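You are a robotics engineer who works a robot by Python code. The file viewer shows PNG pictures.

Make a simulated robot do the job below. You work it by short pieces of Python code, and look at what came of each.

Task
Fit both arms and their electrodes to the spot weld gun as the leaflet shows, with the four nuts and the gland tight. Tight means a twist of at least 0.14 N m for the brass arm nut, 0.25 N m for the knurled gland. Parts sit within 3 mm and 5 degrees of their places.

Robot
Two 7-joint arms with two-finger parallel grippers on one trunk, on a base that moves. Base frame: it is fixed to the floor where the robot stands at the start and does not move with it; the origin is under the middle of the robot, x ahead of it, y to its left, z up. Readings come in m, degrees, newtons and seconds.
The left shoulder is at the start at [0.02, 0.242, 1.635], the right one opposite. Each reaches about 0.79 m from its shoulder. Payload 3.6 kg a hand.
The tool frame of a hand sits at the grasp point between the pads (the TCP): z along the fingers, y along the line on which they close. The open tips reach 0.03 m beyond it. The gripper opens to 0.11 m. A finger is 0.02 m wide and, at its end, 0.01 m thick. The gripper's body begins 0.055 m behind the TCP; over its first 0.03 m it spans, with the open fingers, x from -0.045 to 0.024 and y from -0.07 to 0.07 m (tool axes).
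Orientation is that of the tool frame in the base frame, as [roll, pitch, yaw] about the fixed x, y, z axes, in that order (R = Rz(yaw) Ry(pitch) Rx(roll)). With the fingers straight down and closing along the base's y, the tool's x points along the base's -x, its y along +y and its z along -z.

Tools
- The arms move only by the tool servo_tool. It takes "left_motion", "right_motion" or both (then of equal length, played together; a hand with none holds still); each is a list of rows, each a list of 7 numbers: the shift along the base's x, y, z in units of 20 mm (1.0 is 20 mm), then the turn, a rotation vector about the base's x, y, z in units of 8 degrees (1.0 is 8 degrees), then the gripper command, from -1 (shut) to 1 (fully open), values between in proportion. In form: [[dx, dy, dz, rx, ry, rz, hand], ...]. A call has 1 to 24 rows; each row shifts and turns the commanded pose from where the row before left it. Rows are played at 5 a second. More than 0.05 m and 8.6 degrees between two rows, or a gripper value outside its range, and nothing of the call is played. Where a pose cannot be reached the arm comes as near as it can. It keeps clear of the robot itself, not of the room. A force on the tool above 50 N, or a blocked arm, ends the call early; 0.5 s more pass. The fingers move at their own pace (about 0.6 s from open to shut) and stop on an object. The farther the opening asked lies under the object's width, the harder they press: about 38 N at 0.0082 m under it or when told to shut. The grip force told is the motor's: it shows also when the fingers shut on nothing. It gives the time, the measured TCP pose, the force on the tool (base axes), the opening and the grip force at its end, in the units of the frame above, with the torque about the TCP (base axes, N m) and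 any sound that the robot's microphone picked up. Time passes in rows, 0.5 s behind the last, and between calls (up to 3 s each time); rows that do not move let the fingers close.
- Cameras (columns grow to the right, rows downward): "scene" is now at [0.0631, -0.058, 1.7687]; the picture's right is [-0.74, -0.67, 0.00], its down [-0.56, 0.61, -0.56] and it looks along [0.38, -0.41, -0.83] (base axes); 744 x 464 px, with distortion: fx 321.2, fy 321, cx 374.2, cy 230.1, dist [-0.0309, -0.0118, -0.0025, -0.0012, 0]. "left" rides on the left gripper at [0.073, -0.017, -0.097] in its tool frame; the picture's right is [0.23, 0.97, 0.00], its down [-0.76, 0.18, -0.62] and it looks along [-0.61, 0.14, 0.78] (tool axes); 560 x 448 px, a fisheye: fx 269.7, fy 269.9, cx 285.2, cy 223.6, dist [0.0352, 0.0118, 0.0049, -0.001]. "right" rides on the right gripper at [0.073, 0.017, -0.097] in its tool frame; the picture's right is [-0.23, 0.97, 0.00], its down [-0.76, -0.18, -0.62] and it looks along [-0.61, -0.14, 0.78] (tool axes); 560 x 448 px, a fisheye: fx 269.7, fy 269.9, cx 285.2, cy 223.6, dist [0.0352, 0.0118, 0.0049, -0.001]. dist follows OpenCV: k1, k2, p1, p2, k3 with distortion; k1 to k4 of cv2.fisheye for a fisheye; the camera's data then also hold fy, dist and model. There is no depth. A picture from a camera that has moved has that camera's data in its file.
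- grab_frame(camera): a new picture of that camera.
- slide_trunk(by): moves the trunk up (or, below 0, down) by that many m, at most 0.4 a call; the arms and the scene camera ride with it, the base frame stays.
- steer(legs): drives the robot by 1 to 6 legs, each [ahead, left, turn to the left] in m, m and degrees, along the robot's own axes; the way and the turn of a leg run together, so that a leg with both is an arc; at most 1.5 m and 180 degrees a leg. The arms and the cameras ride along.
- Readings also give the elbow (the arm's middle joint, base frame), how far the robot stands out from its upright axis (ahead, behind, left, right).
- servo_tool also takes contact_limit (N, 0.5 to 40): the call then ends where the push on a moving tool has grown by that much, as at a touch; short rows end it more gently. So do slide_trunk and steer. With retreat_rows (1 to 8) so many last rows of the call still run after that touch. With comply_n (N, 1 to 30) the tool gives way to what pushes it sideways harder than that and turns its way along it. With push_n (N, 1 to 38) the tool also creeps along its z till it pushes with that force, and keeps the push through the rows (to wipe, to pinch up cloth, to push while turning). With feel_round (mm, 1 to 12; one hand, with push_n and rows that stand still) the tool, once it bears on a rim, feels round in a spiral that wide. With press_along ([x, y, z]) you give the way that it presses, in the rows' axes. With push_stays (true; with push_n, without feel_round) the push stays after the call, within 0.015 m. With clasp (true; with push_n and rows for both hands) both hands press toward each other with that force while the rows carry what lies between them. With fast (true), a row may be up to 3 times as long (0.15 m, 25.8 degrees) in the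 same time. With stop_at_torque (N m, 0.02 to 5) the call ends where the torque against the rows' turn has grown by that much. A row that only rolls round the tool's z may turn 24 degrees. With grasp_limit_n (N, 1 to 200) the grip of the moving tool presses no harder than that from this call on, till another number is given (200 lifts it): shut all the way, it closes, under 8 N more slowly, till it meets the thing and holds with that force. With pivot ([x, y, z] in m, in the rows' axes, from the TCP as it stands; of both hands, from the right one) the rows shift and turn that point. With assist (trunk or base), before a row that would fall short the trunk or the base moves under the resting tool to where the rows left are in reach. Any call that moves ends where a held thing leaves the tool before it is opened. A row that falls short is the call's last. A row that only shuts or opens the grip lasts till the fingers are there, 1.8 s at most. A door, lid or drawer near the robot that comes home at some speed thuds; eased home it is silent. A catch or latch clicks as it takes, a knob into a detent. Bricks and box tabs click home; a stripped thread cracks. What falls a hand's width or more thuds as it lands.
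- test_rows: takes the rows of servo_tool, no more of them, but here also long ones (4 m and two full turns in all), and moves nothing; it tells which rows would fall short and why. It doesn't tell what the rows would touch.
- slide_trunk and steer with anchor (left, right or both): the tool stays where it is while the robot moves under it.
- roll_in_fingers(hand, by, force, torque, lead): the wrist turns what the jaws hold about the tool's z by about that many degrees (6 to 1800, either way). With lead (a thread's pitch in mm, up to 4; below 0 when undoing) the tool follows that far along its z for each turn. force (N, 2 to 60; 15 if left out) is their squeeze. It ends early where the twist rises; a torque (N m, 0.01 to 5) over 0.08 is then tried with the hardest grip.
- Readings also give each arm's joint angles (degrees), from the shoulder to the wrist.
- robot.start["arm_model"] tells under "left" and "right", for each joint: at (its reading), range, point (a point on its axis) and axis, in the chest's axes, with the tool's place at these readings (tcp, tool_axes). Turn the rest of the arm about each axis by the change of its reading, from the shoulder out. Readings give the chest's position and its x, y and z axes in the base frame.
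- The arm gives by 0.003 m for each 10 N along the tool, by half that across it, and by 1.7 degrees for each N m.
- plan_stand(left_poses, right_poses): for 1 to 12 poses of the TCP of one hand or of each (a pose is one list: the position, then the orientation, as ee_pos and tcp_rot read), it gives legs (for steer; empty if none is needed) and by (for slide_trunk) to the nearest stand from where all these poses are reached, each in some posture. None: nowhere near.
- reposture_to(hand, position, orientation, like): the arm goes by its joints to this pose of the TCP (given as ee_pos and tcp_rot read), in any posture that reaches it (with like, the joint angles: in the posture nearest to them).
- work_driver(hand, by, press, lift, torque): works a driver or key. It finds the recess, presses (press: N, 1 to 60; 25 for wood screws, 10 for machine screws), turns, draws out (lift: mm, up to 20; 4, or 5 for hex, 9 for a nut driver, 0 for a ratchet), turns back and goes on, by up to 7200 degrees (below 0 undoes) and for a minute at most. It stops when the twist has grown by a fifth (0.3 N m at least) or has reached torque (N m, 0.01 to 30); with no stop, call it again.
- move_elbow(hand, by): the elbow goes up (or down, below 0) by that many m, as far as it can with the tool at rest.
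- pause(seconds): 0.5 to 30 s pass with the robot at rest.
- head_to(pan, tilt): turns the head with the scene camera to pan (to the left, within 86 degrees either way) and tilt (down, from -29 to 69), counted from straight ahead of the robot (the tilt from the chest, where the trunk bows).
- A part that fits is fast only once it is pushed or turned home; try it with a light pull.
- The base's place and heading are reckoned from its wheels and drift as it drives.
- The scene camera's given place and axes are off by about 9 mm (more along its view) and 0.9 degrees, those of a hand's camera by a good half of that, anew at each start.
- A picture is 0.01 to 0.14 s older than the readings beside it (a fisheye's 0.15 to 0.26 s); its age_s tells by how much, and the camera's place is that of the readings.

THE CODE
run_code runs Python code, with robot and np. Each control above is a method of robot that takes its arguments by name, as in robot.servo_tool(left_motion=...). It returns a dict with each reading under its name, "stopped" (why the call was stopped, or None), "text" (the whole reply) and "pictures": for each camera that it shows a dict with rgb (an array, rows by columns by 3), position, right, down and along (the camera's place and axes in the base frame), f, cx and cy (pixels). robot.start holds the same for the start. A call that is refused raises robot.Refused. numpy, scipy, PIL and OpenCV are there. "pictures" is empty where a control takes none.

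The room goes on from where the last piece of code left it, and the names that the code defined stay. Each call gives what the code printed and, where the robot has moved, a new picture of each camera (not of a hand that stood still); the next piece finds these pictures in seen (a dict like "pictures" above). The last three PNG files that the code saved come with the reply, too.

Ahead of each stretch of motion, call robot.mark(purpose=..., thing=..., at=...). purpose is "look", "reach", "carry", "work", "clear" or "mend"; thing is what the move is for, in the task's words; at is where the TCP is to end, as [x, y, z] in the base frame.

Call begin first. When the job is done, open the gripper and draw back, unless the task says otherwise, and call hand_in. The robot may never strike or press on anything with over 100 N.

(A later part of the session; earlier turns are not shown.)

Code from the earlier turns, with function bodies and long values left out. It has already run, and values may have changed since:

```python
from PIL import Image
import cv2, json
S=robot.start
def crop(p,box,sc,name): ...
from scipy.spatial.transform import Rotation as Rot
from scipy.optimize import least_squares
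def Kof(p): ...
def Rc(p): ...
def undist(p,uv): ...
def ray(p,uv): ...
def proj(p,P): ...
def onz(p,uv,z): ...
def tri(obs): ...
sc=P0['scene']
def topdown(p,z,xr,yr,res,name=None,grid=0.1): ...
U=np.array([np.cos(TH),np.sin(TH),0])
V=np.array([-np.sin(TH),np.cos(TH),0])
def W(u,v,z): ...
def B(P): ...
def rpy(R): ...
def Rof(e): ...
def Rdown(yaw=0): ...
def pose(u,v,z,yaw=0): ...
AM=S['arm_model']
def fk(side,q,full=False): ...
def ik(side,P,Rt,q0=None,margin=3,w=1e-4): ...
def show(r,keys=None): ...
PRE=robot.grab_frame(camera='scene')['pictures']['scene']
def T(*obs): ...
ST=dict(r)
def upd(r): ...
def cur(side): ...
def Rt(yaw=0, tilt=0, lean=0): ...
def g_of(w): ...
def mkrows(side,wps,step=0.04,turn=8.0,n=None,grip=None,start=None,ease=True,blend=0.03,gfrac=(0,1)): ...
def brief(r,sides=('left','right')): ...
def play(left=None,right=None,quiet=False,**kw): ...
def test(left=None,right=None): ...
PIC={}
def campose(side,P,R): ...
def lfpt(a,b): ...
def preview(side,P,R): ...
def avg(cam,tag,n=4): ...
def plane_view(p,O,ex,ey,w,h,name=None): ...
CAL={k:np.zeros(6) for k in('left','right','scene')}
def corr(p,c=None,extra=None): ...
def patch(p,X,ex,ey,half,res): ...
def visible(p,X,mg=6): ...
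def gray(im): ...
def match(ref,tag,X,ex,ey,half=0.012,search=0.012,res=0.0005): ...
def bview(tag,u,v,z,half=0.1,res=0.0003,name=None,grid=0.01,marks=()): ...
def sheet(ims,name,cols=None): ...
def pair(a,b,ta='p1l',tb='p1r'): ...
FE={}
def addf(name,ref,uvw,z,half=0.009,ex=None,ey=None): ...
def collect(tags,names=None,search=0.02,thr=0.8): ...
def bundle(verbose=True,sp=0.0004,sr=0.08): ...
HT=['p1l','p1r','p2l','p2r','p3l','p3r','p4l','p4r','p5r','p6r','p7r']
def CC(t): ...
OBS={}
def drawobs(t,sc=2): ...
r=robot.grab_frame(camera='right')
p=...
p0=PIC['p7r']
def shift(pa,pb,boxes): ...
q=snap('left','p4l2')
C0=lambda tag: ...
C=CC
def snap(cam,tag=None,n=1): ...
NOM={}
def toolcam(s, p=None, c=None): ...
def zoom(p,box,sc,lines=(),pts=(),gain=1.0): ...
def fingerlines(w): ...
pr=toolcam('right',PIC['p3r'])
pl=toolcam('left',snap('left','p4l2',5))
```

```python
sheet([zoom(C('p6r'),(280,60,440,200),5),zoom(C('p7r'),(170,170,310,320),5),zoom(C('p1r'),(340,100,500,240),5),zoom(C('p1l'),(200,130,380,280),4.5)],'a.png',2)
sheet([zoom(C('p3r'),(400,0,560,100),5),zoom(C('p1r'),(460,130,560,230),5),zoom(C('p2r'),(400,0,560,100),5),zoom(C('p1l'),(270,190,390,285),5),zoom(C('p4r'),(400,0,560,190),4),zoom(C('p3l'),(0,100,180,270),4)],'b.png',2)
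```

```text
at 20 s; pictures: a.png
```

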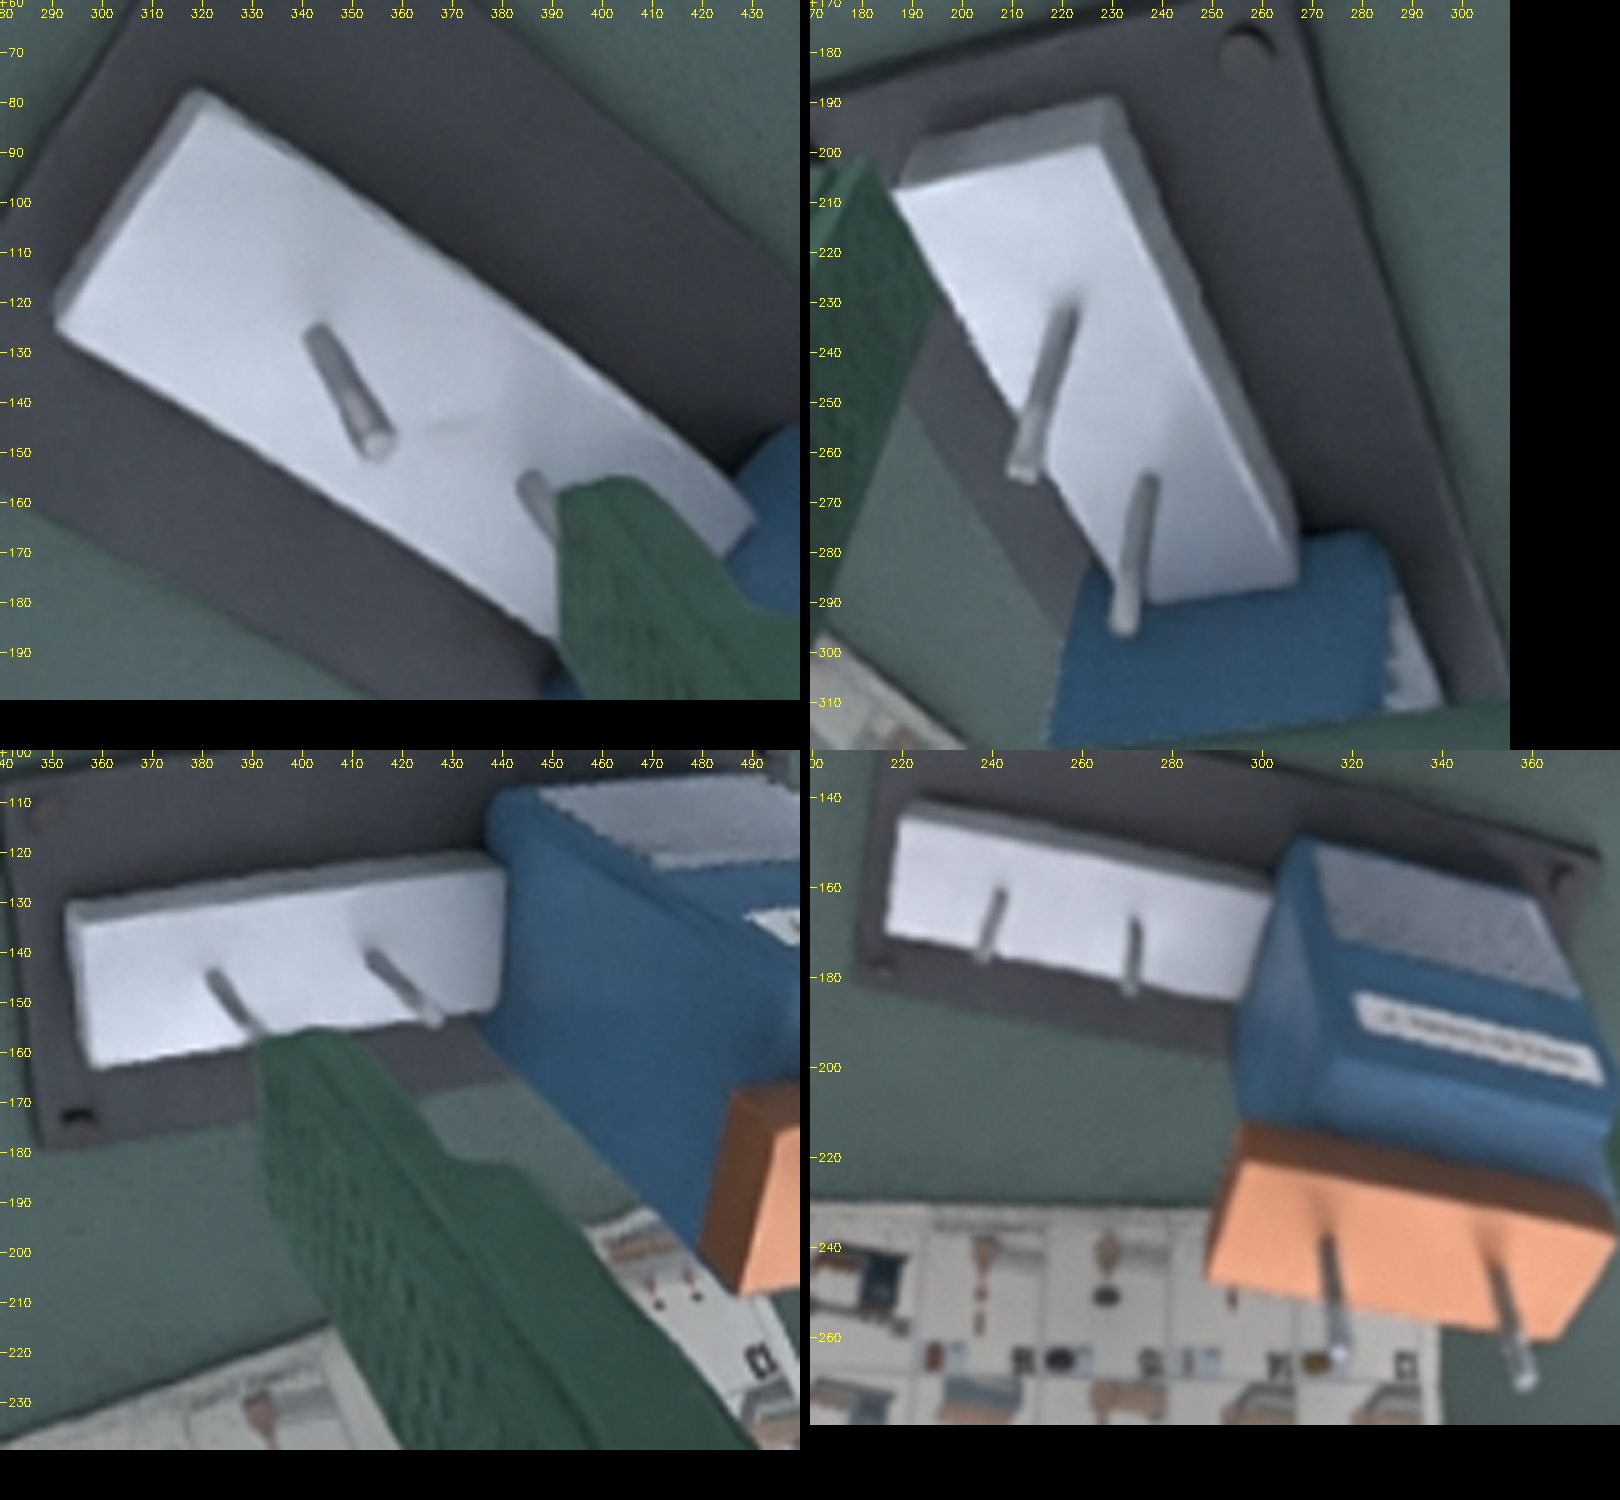

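View /workdir/runs/start0/b.png

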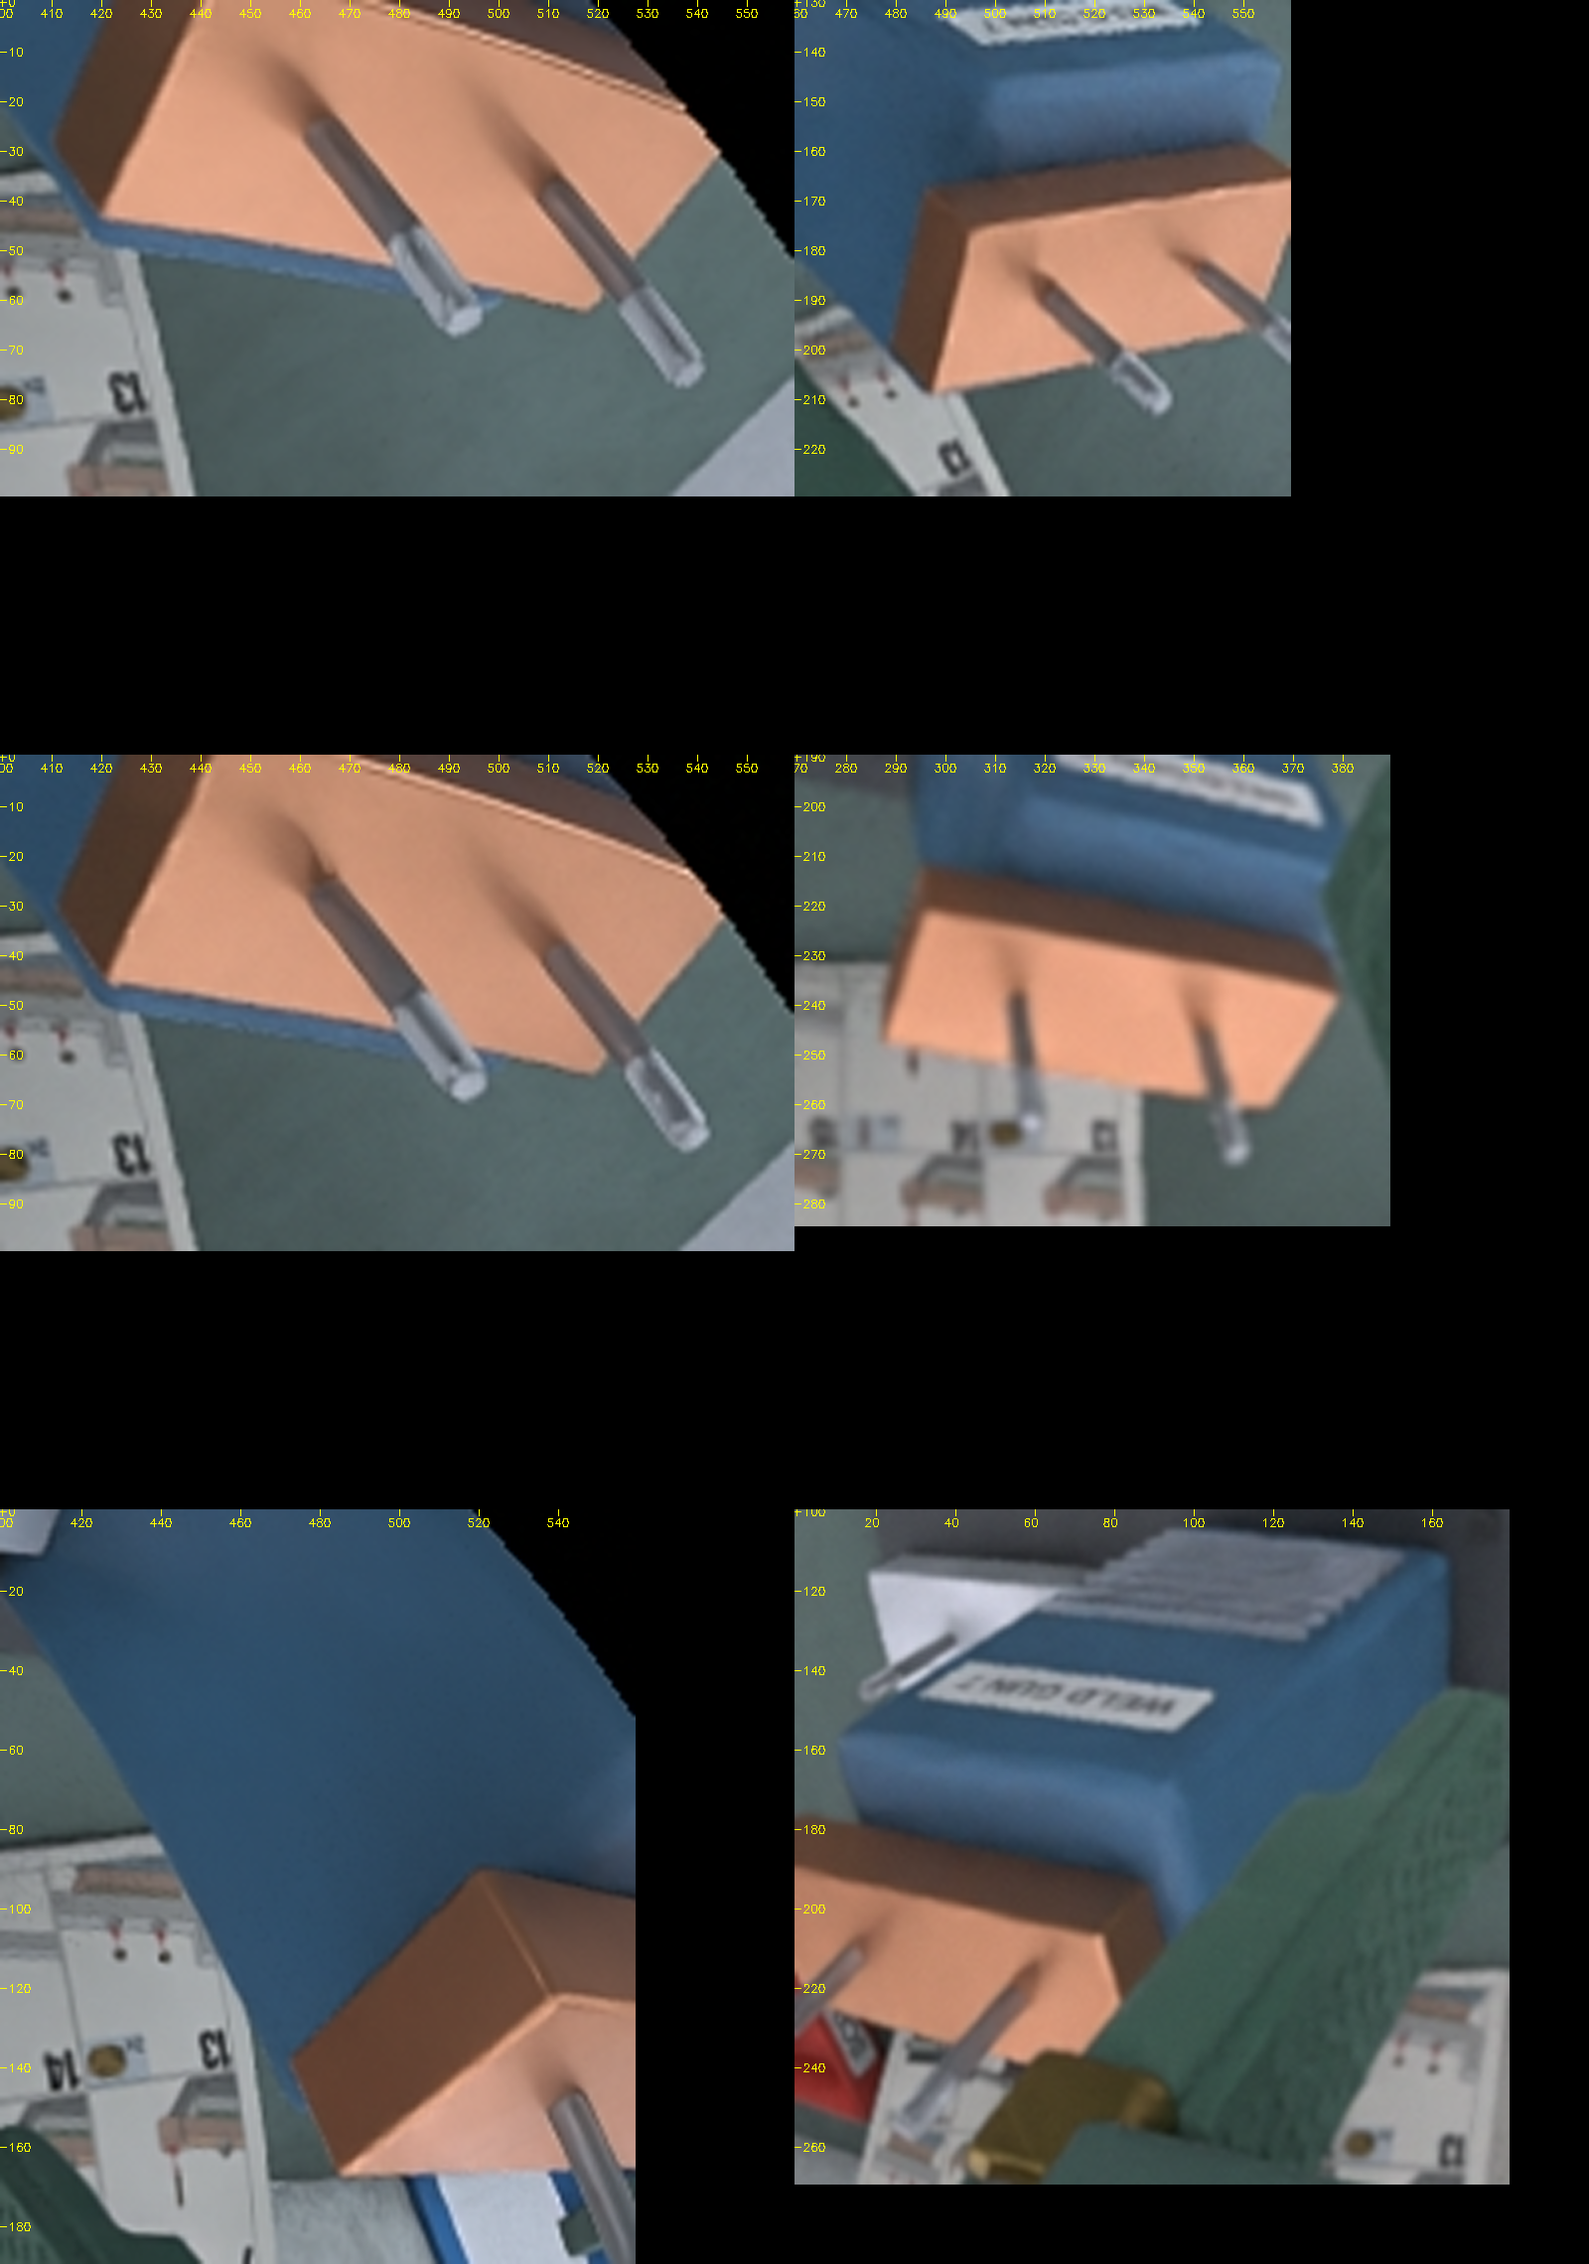

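```python
MAN={'bedNO':{'p6r':(320.5,80.5),'p7r':(227.1,198.7),'p1r':(355.9,133.9),'p1l':(219.3,144.4)},
'bedFO':{'p6r':(291.9,125.1),'p7r':(186.1,207.9),'p1r':(357.9,162.9),'p1l':(216.6,169.9)},
'bedNI':{'p6r':(430.5,163.1),'p7r':(265.5,286.5),'p1r':(440.1,123.1)},
'sOb':{'p6r':(342.5,126.9),'p7r':(221.1,232.3),'p1r':(381.9,144.7),'p1l':(241.7,161.3),'p3l':(39,132.25)},
'sOt':{'p6r':(355.1,148.1),'p7r':(212.1,263.9),'p1l':(237.9,175.3),'p3l':(18.25,145.75)},
'sIb':{'p6r':(386.1,156.3),'p7r':(237.1,265.7),'p1r':(413.9,140.9),'p1l':(271.9,167.5)},
'sIt':{'p7r':(232.3,294.9),'p1r':(426.5,153.7),'p1l':(270.8,182.6)},
'padFR':{'p3r':(420.1,42.5),'p1r':(487.5,208.9),'p1l':(287.5,246.9),'p4r':(485.75,166.5)},
'padNR':{'p1r':(494.9,176.5),'p1l':(295.9,220.7),'p4r':(539,122.5)},
'padFL':{'p3r':(518.9,62.3),'p1l':(365.7,260.5)},
'padNL':{'p1l':(378.9,238.1),'p3l':(76.5,206.75)},
'uRb':{'p3r':(463.5,24.9),'p1r':(510.1,187.9),'p1l':(314.1,238.1),'p4r':(542,148.75),'p3l':(14.5,211.5)},
'uRt':{'p3r':(492.5,63.5),'p1r':(533.1,210.3),'p1l':(316.9,263.5)},
'uRm':{'p3r':(482.1,48.5),'p1r':(525.5,202.9)},
'uLb':{'p3r':(510.1,37.1),'p1r':(541.1,183.5),'p1l':(351.7,243.9),'p3l':(57,220.25)},
'uLt':{'p3r':(537.9,74.7),'p1l':(358.5,269.7),'p3l':(28.25,255.5)}}
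for k in('gb1','gb2','bed1','bed2'): FE.pop(k); OBS.pop(k,None)
for k,o in MAN.items():
    X,res=tri([(C(t),uv) for t,uv in o.items()]); OBS[k]={t:np.array(uv) for t,uv in o.items()}; FE[k]=dict(X=X,ref=list(o)[0],uv=np.array(list(o.values())[0]),ex=-V,ey=-U,half=0.008)
bundle(sp=0.002,sr=0.4)
for k in FE:
    if k[0]!='L': print(k,B(FE[k]['X']))
```

```text
left [ 0.58 -1.25  0.49] [-0.31  0.31 -0.29] sd [2.4  2.43 2.63] [0.28 0.26 0.28]
right [-1.69 -2.62  3.14] [0.3  0.1  0.25] sd [1.72 2.02 1.99] [0.24 0.23 0.24]
scene [0. 0. 0.] [0. 0. 0.] sd [5. 5. 5.] [0.6 0.6 0.6]
p1l 53 med 0.13 [1.1 0.3 0.6] [-0.1   0.25 -0.21] []
p1r 40 med 0.11 [ 0.6 -1.4 -1. ] [ 0.14  0.42 -0.54] [('bedNI', 1.5)]
p2l 23 med 0.14 [ 0.   0.8 -0.3] [-0.09 -0.14 -0.02] []
p2r 27 med 0.05 [0.2 0.1 0.3] [ 0.1   0.07 -0.13] []
p3l 24 med 0.19 [-0.4 -0.2 -0.5] [0.08 0.03 0.11] []
p3r 34 med 0.06 [0.4 2.3 0.7] [ 0.2   0.11 -0.08] []
p4l 13 med 0.17 [-0.6 -1.1  0.2] [-0.03 -0.   -0.02] []
p4r 26 med 0.06 [-0.4 -2.   1. ] [ 0.33  0.22 -0.12] []
p5r 19 med 0.04 [-0.8  0.5 -0.6] [ 0.34  0.04 -0.07] []
p6r 17 med 0.18 [-0.5  0.4 -0.2] [-1.03 -0.42  0.61] []
p7r 22 med 0.19 [ 0.3 -0.3  0.3] [ 0.05 -0.4   0.45] []
cuA [ 0.6617 -0.1507  0.8114]
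cuB [ 0.6611 -0.0904  0.8114]
cuE [ 0.6606 -0.0043  0.8185]
w1 [ 0.7064 -0.483   0.7913]
w2 [ 0.6187 -0.5606  0.7997]
w3 [ 0.7172 -0.6595  0.7902]
w4 [ 0.6344 -0.6697  0.7902]
n1 [ 0.6667 -0.4342  0.8028]
n2 [ 0.6661 -0.4764  0.8036]
n3 [ 0.6667 -0.5188  0.8023]
n4 [ 0.6671 -0.5599  0.8028]
b1 [ 0.6668 -0.6198  0.814 ]
b2 [ 0.6189 -0.6201  0.8128]
hold [ 0.8293 -0.5086  0.8222]
upB [ 0.822  -0.7207  0.8124]
mat1 [ 0.7725 -0.4087  0.7826]
mat2 [ 0.5894 -0.4095  0.7832]
g1 [0.7312 0.132  0.801 ]
g2 [0.7928 0.1326 0.8008]
y1 [0.7308 0.2326 0.803 ]
y2 [0.7922 0.2328 0.8021]
gc1 [0.6874 0.1058 0.8003]
gc2 [0.6884 0.1574 0.8023]
gc3 [0.8367 0.1592 0.7997]
yc1 [0.699  0.2112 0.8016]
yc2 [0.6976 0.2541 0.8042]
yc3 [0.8254 0.2562 0.8019]
yc4 [0.8247 0.2117 0.8018]
bedNO [ 0.8055 -0.3103  0.8185]
bedFO [ 0.8598 -0.3102  0.8173]
bedNI [ 0.8059 -0.1527  0.8215]
sOb [ 0.8325 -0.2641  0.8169]
sOt [ 0.8334 -0.263   0.8699]
sIb [ 0.832  -0.2034  0.8192]
sIt [ 0.8343 -0.2026  0.8693]
padFR [ 0.8585 -0.1668  1.0013]
padNR [ 0.8084 -0.168   1.0016]
padFL [ 0.8583 -0.0379  1.0027]
padNL [ 0.8085 -0.0391  1.0022]
uRb [ 0.8328 -0.1343  1.0024]
uRt [ 0.8331 -0.1341  1.0502]
uRm [ 0.8308 -0.1376  1.0366]
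uLb [ 0.8336 -0.073   1.0007]
uLt [ 0.8341 -0.0727  1.0495]
at 20 s; pictures: none, as the robot has not moved
```

```python
def chestframe(u=None,v=None,z=None):
    c=B(ST['chest position']); c=W(c[0] if u is None else u,c[1] if v is None else v,c[2] if z is None else z)
    return c,np.array(ST['chest axes']).T
def iks(side,P,R,ch=None,n=14,seed=0):
    c,Rch=ch or chestframe(); Pl=Rch.T@(P-c); Rl=Rch.T@R; rng=np.random.default_rng(seed); out=[]
    rg=np.array(AM[side]['range']); best=9
    for i in range(n):
        q0=np.array(ST[side+'_joint angles']) if i==0 else rng.uniform(rg[:,0]*0.7,rg[:,1]*0.7)
        q,e=ik(side,Pl,Rl,q0); best=min(best,e)
        if e<0.001:
            p,R_,pts,ax=fk(side,q,True); out.append((q.round(0),B(c+Rch@pts[3]).round(3)))
    return out if out else best
ch=chestframe(0.345,-0.25,1.27)
for o in iks('left',W(0.833,-0.25,0.843),Rt(90),ch,20): print(o)
print('emulated'); test(left=mkrows('left',[(W(0.70,0.0,0.96),Rt(45)),(W(0.826,-0.172,0.96),Rt(90)),(W(0.826,-0.172,0.90),Rt(90))],step=0.05))
sheet([zoom(PIC['p7s'],(450,130,570,300),5),zoom(PIC['p4s'],(110,170,260,310),5),zoom(PIC['p6s'],(390,110,540,270),5),zoom(PIC['p2s'],(150,170,300,310),5)],'a.png',2)
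```

```text
(array([ 55.,  -7., -60.,  43.,  71., -99., 164.]), array([ 0.614, -0.071,  1.092]))
(array([ 47., -15., -31.,  43., 157., 107., -92.]), array([ 0.586, -0.104,  1.071]))
(array([  48.,  -14.,  -36.,   43.,   49., -106.,  157.]), array([ 0.59 , -0.097,  1.073]))
(array([  45.,  -19.,  -20.,   43.,   34., -107.,  151.]), array([ 0.577, -0.119,  1.07 ]))
(array([  44.,  -20.,  -18.,   43.,   32., -107.,  151.]), array([ 0.576, -0.122,  1.07 ]))
(array([  70.,   -5., -100.,   43., -123.,   81.,  -61.]), array([ 0.646, -0.06 ,  1.145]))
(array([  68.,   -4.,  -94.,   43., -131.,   84.,  -63.]), array([ 0.642, -0.059,  1.136]))
(array([ 45., -19., -21.,  43., 147., 107., -97.]), array([ 0.578, -0.117,  1.07 ]))
(array([  44.,  -20.,  -19.,   43.,   33., -107.,  151.]), array([ 0.577, -0.12 ,  1.07 ]))
(array([  68.,   -4.,  -95.,   43., -129.,   83.,  -63.]), array([ 0.643, -0.059,  1.138]))
(array([ 45., -18., -24.,  43., 150., 107., -95.]), array([ 0.581, -0.113,  1.07 ]))
(array([  44.,  -20.,  -18.,   43.,   32., -107.,  151.]), array([ 0.576, -0.121,  1.07 ]))
(array([  51.,  -10.,  -49.,   43.,   62., -103.,  161.]), array([ 0.603, -0.081,  1.082]))
emulated
every row is in reach
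at 20 s; pictures: scene, a.png
```

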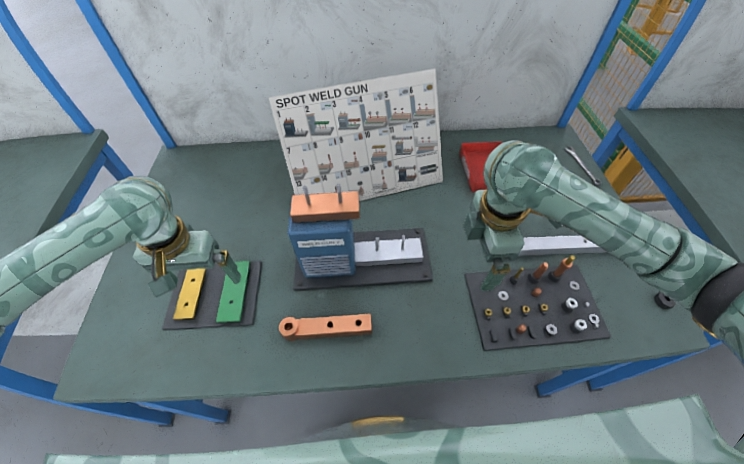

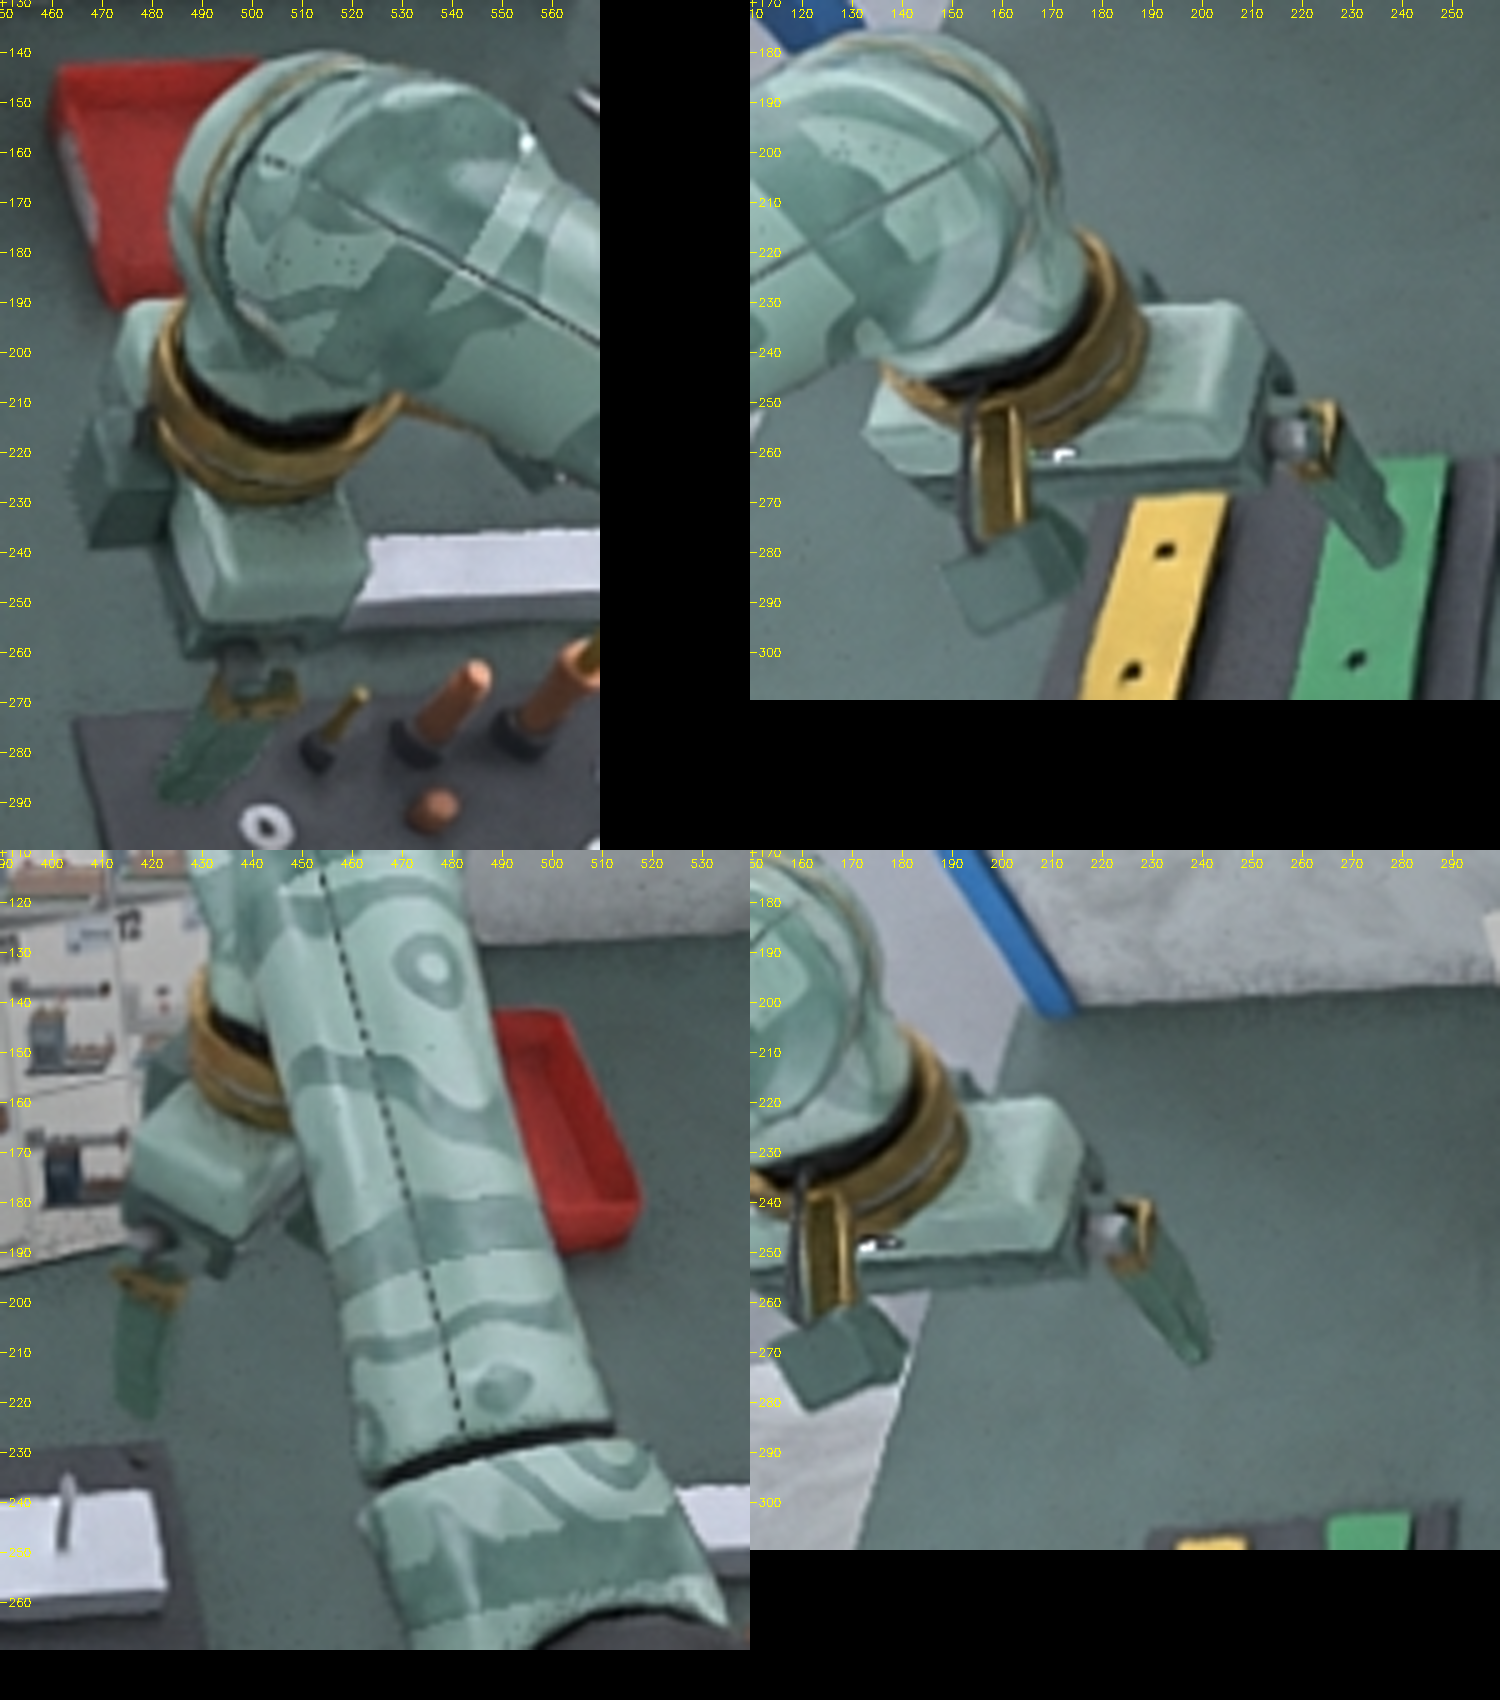

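```python
def mark(purpose,thing,P): robot.mark(purpose=purpose,thing=thing,at=[float(x) for x in P])
mark('reach','green insulating plate',W(0.747,0.132,0.825))
r=upd(robot.slide_trunk(by=-0.055)); brief(r); print(ST['stands out'],ST['trunk travel left (down, up)'])
snap('left','p8l',3); snap('right','p8r',3)
r=play(left=mkrows('left',[(W(0.747,0.132,0.86),Rt(0))],step=0.02,grip=g_of(0.074)))
snap('left','p9l',4); snap('scene','p9s')
pl=toolcam('left',PIC['p9l'])
Image.fromarray(zoom(pl,(130,30,440,330),4,fingerlines(ST['left_grip_width']),gain=1.3)).save('a.png')
```

```text
left uvz [0.7301 0.1367 0.8932] yaw -0.2 z_t [-0.     -0.0035 -1.    ] F [ 0.3 -0.4 -1.1] T [0.01 0.   0.01] w 0.11 gf 0.0 
   q [48.7, 56.6, -64.8, 105.1, 93.4, -98.5, 74.4] elb [0.5098 0.3187 1.1386]
right uvz [ 0.7206 -0.3808  0.9273] yaw 90.2 z_t [ 0.0018 -0.007  -1.    ] F [-0.3 -0.2  0.7] T [-0.   -0.02  0.  ] w 0.1099 gf 0.1 
   q [58.6, 47.2, -74.0, 112.5, 97.8, -107.7, 6.7] elb [ 0.5665 -0.6246  1.1372]
t 21.1 stopped: None chest [ 0.3491 -0.1725  1.2702] {}
[0.47, 0.316, 0.562, 0.521] [-0.383, 0.38]
left uvz [0.7463 0.131  0.8615] yaw 0.3 z_t [-0.0018  0.0052 -1.    ] F [-0.4  0.1 -0.4] T [0.05 0.01 0.03] w 0.0739 gf 0.1 
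   q [47.4, 51.4, -65.4, 97.4, 89.1, -95.7, 71.2] elb [0.5198 0.2981 1.1187]
t 22.1 stopped: None chest [ 0.3491 -0.1724  1.2695] {"left joints allow a turn about the tool's z of": [240.0, -100.0]}
at 22 s; pictures: scene, right, left, a.png
```

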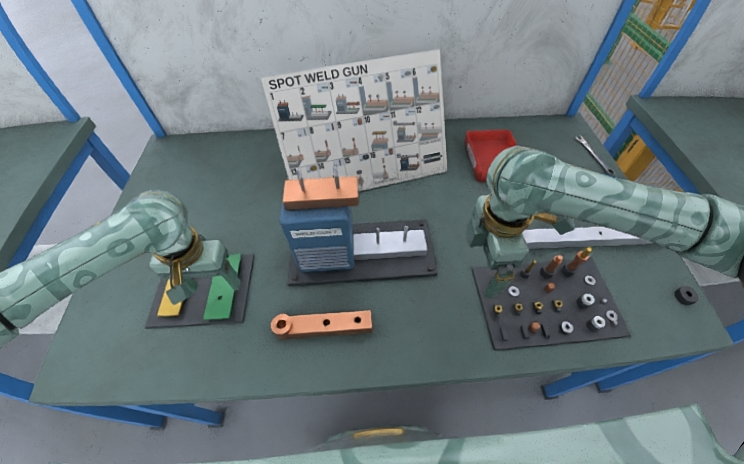

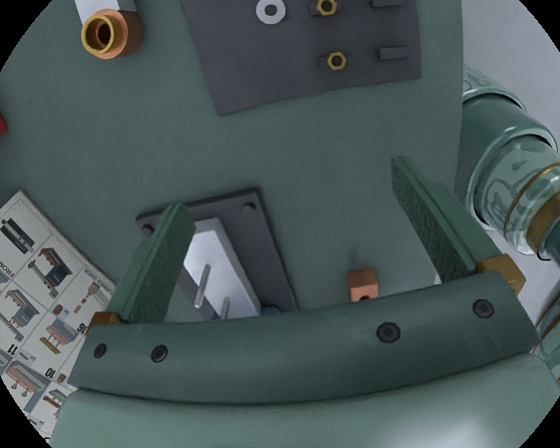

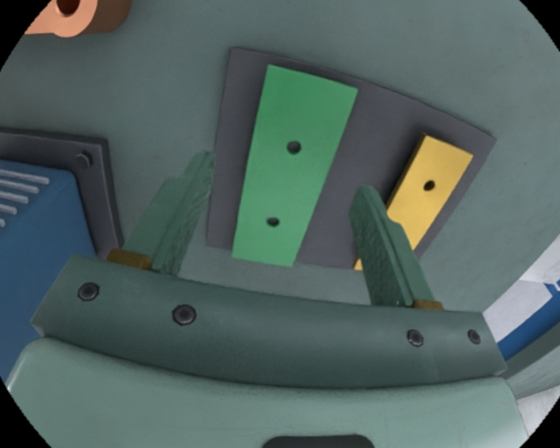

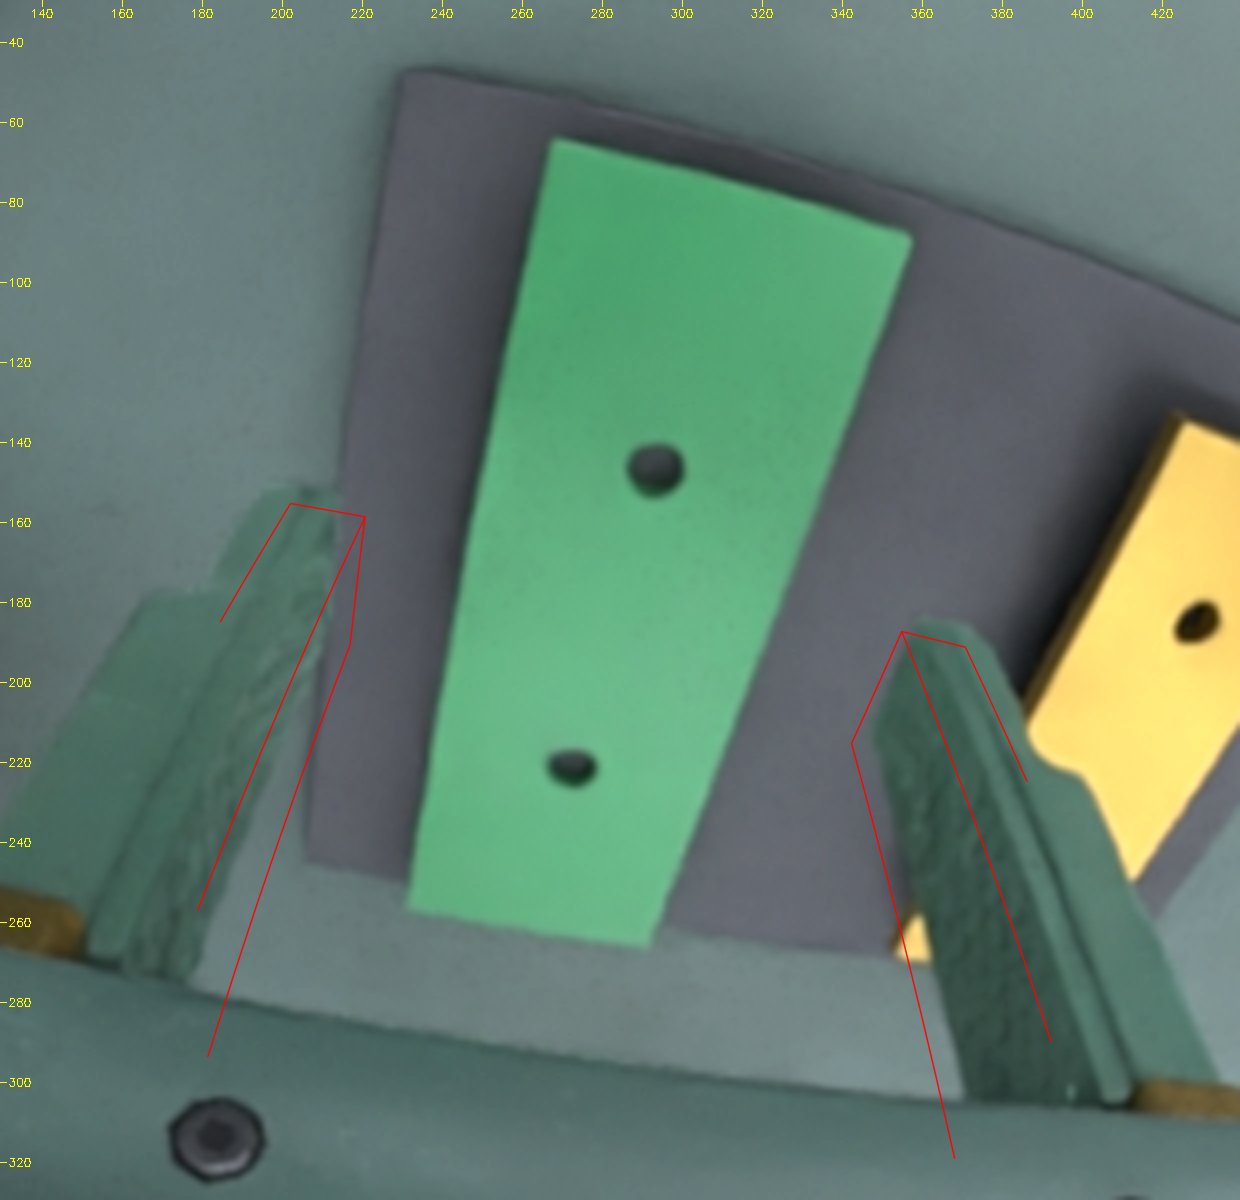

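```python
def worldlines(P,R,w): return [[P+R@np.array(x) for x in L] for L in fingerlines(w)]
Pl,Rl=np.array(S['left_ee_pos']),Rof(S['left_tcp_rot']); Pr,Rr0=np.array(S['right_ee_pos']),Rof(S['right_tcp_rot'])
L=worldlines(Pl,Rl,0.11)+worldlines(Pr,Rr0,0.11)
def boxaround(p,X,h): 
    c=np.round(proj(p,X)).astype(int); H,Wd=p['rgb'].shape[:2]
    x0=int(np.clip(c[0]-h,0,Wd-2*h)); y0=int(np.clip(c[1]-h,0,H-2*h)); return (x0,y0,x0+2*h,y0+2*h)
sheet([zoom(sc,boxaround(sc,Pl,50),7,L),zoom(PRE,boxaround(PRE,Pl,50),7,L),zoom(PRE,boxaround(PRE,Pr,50),7,L),zoom(PIC['p3s'],boxaround(PIC['p3s'],PIC['p3r']['tcp'],50),7,worldlines(PIC['p3r']['tcp'],PIC['p3r']['Rt'],0.11))],'a.png',2)
```

```text
at 22 s; pictures: a.png
```

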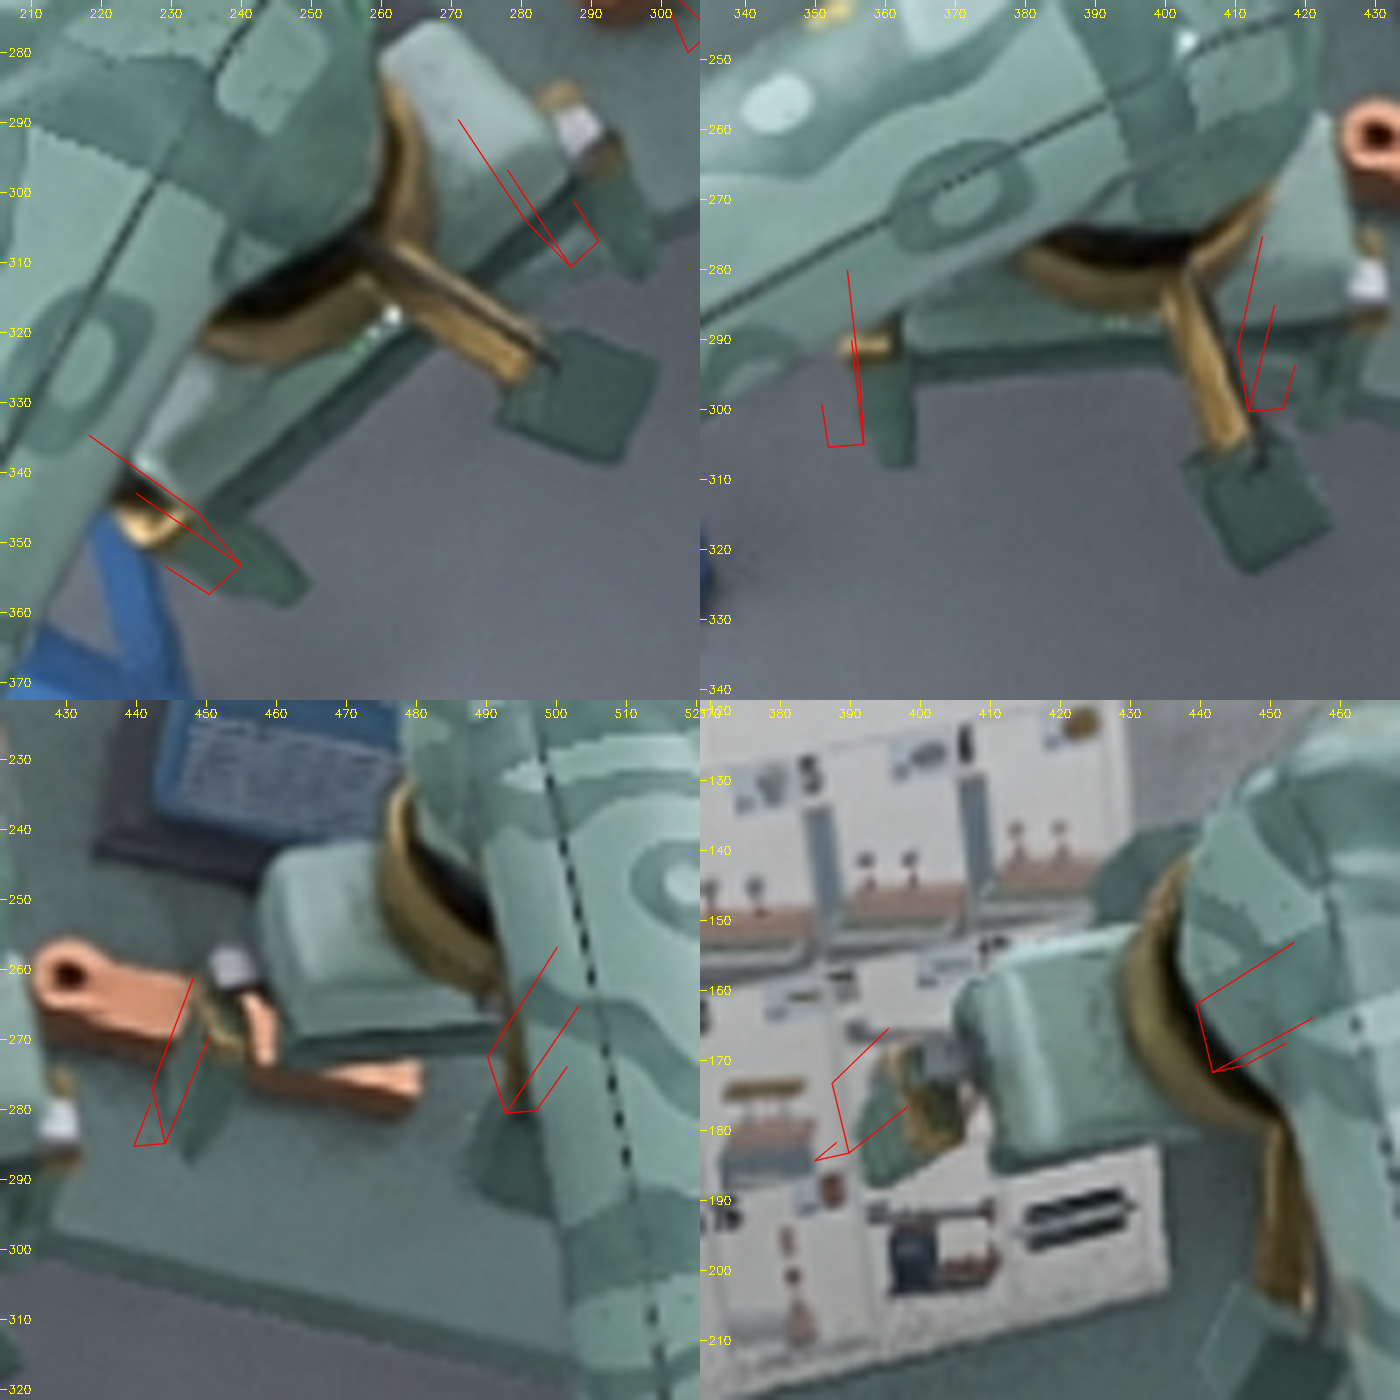

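```python
FO={'right':[((1,-0.05495),(181.7,200.5)),((-1,-0.05495),(196.3,227.1)),((1,0.05495),(391.3,157.7)),((-1,0.05495),(391.1,190.1))],
    'left':[((1,-0.055),(180.1,146.5)),((-1,-0.055),(179.9,179.5)),((1,0.055),(387.7,192.1)),((-1,0.055),(375.3,216.9)),((-1,0.03695),(347.3,211)),((1,-0.03695),(213.5,152.5))]}
FL={'right':[(-0.05495,(163.5,321.9)),(0.05495,(441.1,282.9))],'left':[(-0.055,(130.5,259.5)),(0.055,(406.5,306.5)),(0.03695,(370.5,303.5)),(-0.03695,(176.5,276))]}
def fres(s,c,hw=0.01,zt=0.03,dy=0):
    p=toolcam(s,None,c); o=[]
    for (sx,y),uv in FO[s]: o+=list(proj(p,np.array([sx*hw,y+np.sign(y)*dy,zt]))-uv)
    for y,uv in FL[s]:
        d=ray(p,np.array(uv,float)); a=np.array([-hw,y+np.sign(y)*dy,0])-p['position']; n=np.cross(a,[0,0,1]); o.append(270*d@n/np.linalg.norm(n))
    return np.array(o)
for s in FO:
    for free in ((),('hw',),('hw','dy')):
        def f(x):
            kw={}
            if 'hw' in free: kw['hw']=0.01+x[6]
            if 'dy' in free: kw['dy']=x[7]
            return np.r_[fres(s,x[:6],**kw)/0.7,x[:3]/0.02,(x[3:6]-CAL[s][3:])/np.radians(0.3),x[6:]/0.005]
        o=least_squares(f,np.zeros(8),x_scale=1e-3); print(s,free,(o.x[:3]*1e3).round(1),np.degrees(o.x[3:6]).round(2),(o.x[6:]*1e3).round(1),'tool-frame shift',(NOM[s][1]@o.x[:3]*1e3).round(1),(o.fun[:-8]*0.7).round(1))
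HT+=['p8l','p9l','p8r']
NM=[k for k in FE if k not in MAN]
collect(['p8l','p9l','p8r'],NM,search=0.008,thr=0.85); bundle(sp=0.002,sr=0.4)
for k in('g1','g2','y1','y2','gc1','gc2','gc3'): print(k,B(FE[k]['X']),list(OBS[k]))
```

```text
right () [ 0.  -4.3 10.4] [0.21 0.16 0.07] [0. 0.] tool-frame shift [-3.1 -0.7 10.7] [ 0.  -0.7  0.2  0.9 -0.5 -0.9  0.2  0.8 -0.1  0. ]
right ('hw',) [ 0.  -4.5 10.3] [0.12 0.15 0.09] [-0.4  0. ] tool-frame shift [-2.8 -0.6 10.8] [ 0.4  0.  -0.   0.4 -0.5 -0.1  0.2  0.1  0.3 -0.2]
right ('hw', 'dy') [ 0.  -4.1  7.2] [0.12 0.15 0.09] [-0.2  1.2] tool-frame shift [-1.2 -0.2  8.2] [ 0.4  0.  -0.   0.4 -0.5 -0.1  0.2  0.1  0.3 -0.2]
left () [ 1.9  0.4 10.7] [-0.16 -0.04 -0.2 ] [0. 0.] tool-frame shift [-6.4  3.4  8.1] [-0.4 -1.  -1.1  0.7  1.4 -2.3 -1.   1.6 -1.6  1.4  1.5 -1.1 -1.8 -0.4  0.5  0.6]
left ('hw',) [ 1.7 -0.2 10.5] [-0.44  0.07 -0.39] [-0.9  0. ] tool-frame shift [-5.8  3.1  8.4] [-0.3  0.4 -1.  -1.   0.6 -0.6 -0.7  0.6 -1.2  0.3  1.5  0.5 -1.1 -0.9 -0.1  1. ]
left ('hw', 'dy') [ 1.6 -0.1  8.9] [-0.47  0.09 -0.4 ] [-0.8  0.6] tool-frame shift [-5.   2.8  7. ] [-0.2  0.4 -0.9 -1.   0.5 -0.6 -0.8  0.6 -1.   0.4  1.3  0.4 -1.3 -0.7 -0.3  1.3]
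left [ 0.76 -1.1   0.4 ] [-0.42  0.32 -0.26] sd [2.17 2.32 2.58] [0.25 0.24 0.26]
right [-1.04 -2.64  3.63] [0.21 0.12 0.34] sd [1.5  1.93 1.9 ] [0.21 0.22 0.22]
scene [0. 0. 0.] [0. 0. 0.] sd [5. 5. 5.] [0.6 0.6 0.6]
p1l 53 med 0.13 [1.3 0.2 1.1] [-0.1   0.27 -0.2 ] []
p1r 40 med 0.14 [ 0.7 -1.5 -1.2] [ 0.16  0.47 -0.57] [('bedNI', 1.6)]
p2l 23 med 0.13 [ 0.3  1.1 -0.2] [-0.06 -0.17 -0.02] []
p2r 27 med 0.05 [0.2 0.1 0.2] [ 0.09  0.08 -0.14] []
p3l 24 med 0.18 [-0.4  0.3 -0.4] [0.08 0.04 0.12] []
p3r 34 med 0.06 [0.4 2.3 0.5] [ 0.19  0.12 -0.09] []
p4l 13 med 0.18 [-0.5 -0.3  0.3] [-0.03  0.   -0.01] []
p4r 26 med 0.06 [-0.3 -1.8  1. ] [ 0.31  0.24 -0.13] []
p5r 19 med 0.04 [-0.5  1.  -0.7] [ 0.31  0.04 -0.09] []
p6r 17 med 0.17 [-0.8  0.9 -0.3] [-1.09 -0.41  0.55] []
p7r 22 med 0.18 [-0.8  0.3  0.5] [ 0.02 -0.47  0.3 ] [('mat1', 1.6)]
p8l 11 med 0.19 [-1.1 -0.9  0.4] [-0.16  0.01  0.07] []
p8r 9 med 0.14 [ 0.9 -1.7  0.6] [ 0.11 -0.01  0.34] []
p9l 8 med 0.19 [ 0.5 -0.7 -1.2] [ 0.08 -0.   -0.09] []
g1 [0.732  0.1328 0.802 ] ['p1l', 'p2l', 'p3l', 'p4l', 'p1r', 'p6r', 'p8l', 'p9l']
g2 [0.7938 0.1332 0.8022] ['p1l', 'p2l', 'p3l', 'p4l', 'p1r', 'p8l', 'p9l']
y1 [0.7317 0.233  0.8048] ['p1l', 'p2l', 'p3l', 'p4l', 'p6r', 'p8l', 'p9l']
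y2 [0.7932 0.2333 0.8035] ['p1l', 'p2l', 'p3l', 'p4l']
gc1 [0.6885 0.1069 0.8009] ['p1l', 'p2l', 'p3l', 'p4l', 'p1r', 'p8l', 'p9l']
gc2 [0.6898 0.1584 0.8014] ['p1l', 'p3l', 'p4l', 'p2l', 'p8l', 'p9l']
gc3 [0.8376 0.1597 0.8008] ['p1l', 'p2l', 'p3l', 'p4l', 'p1r', 'p8l', 'p9l']
at 22 s; pictures: none, as the robot has not moved
```

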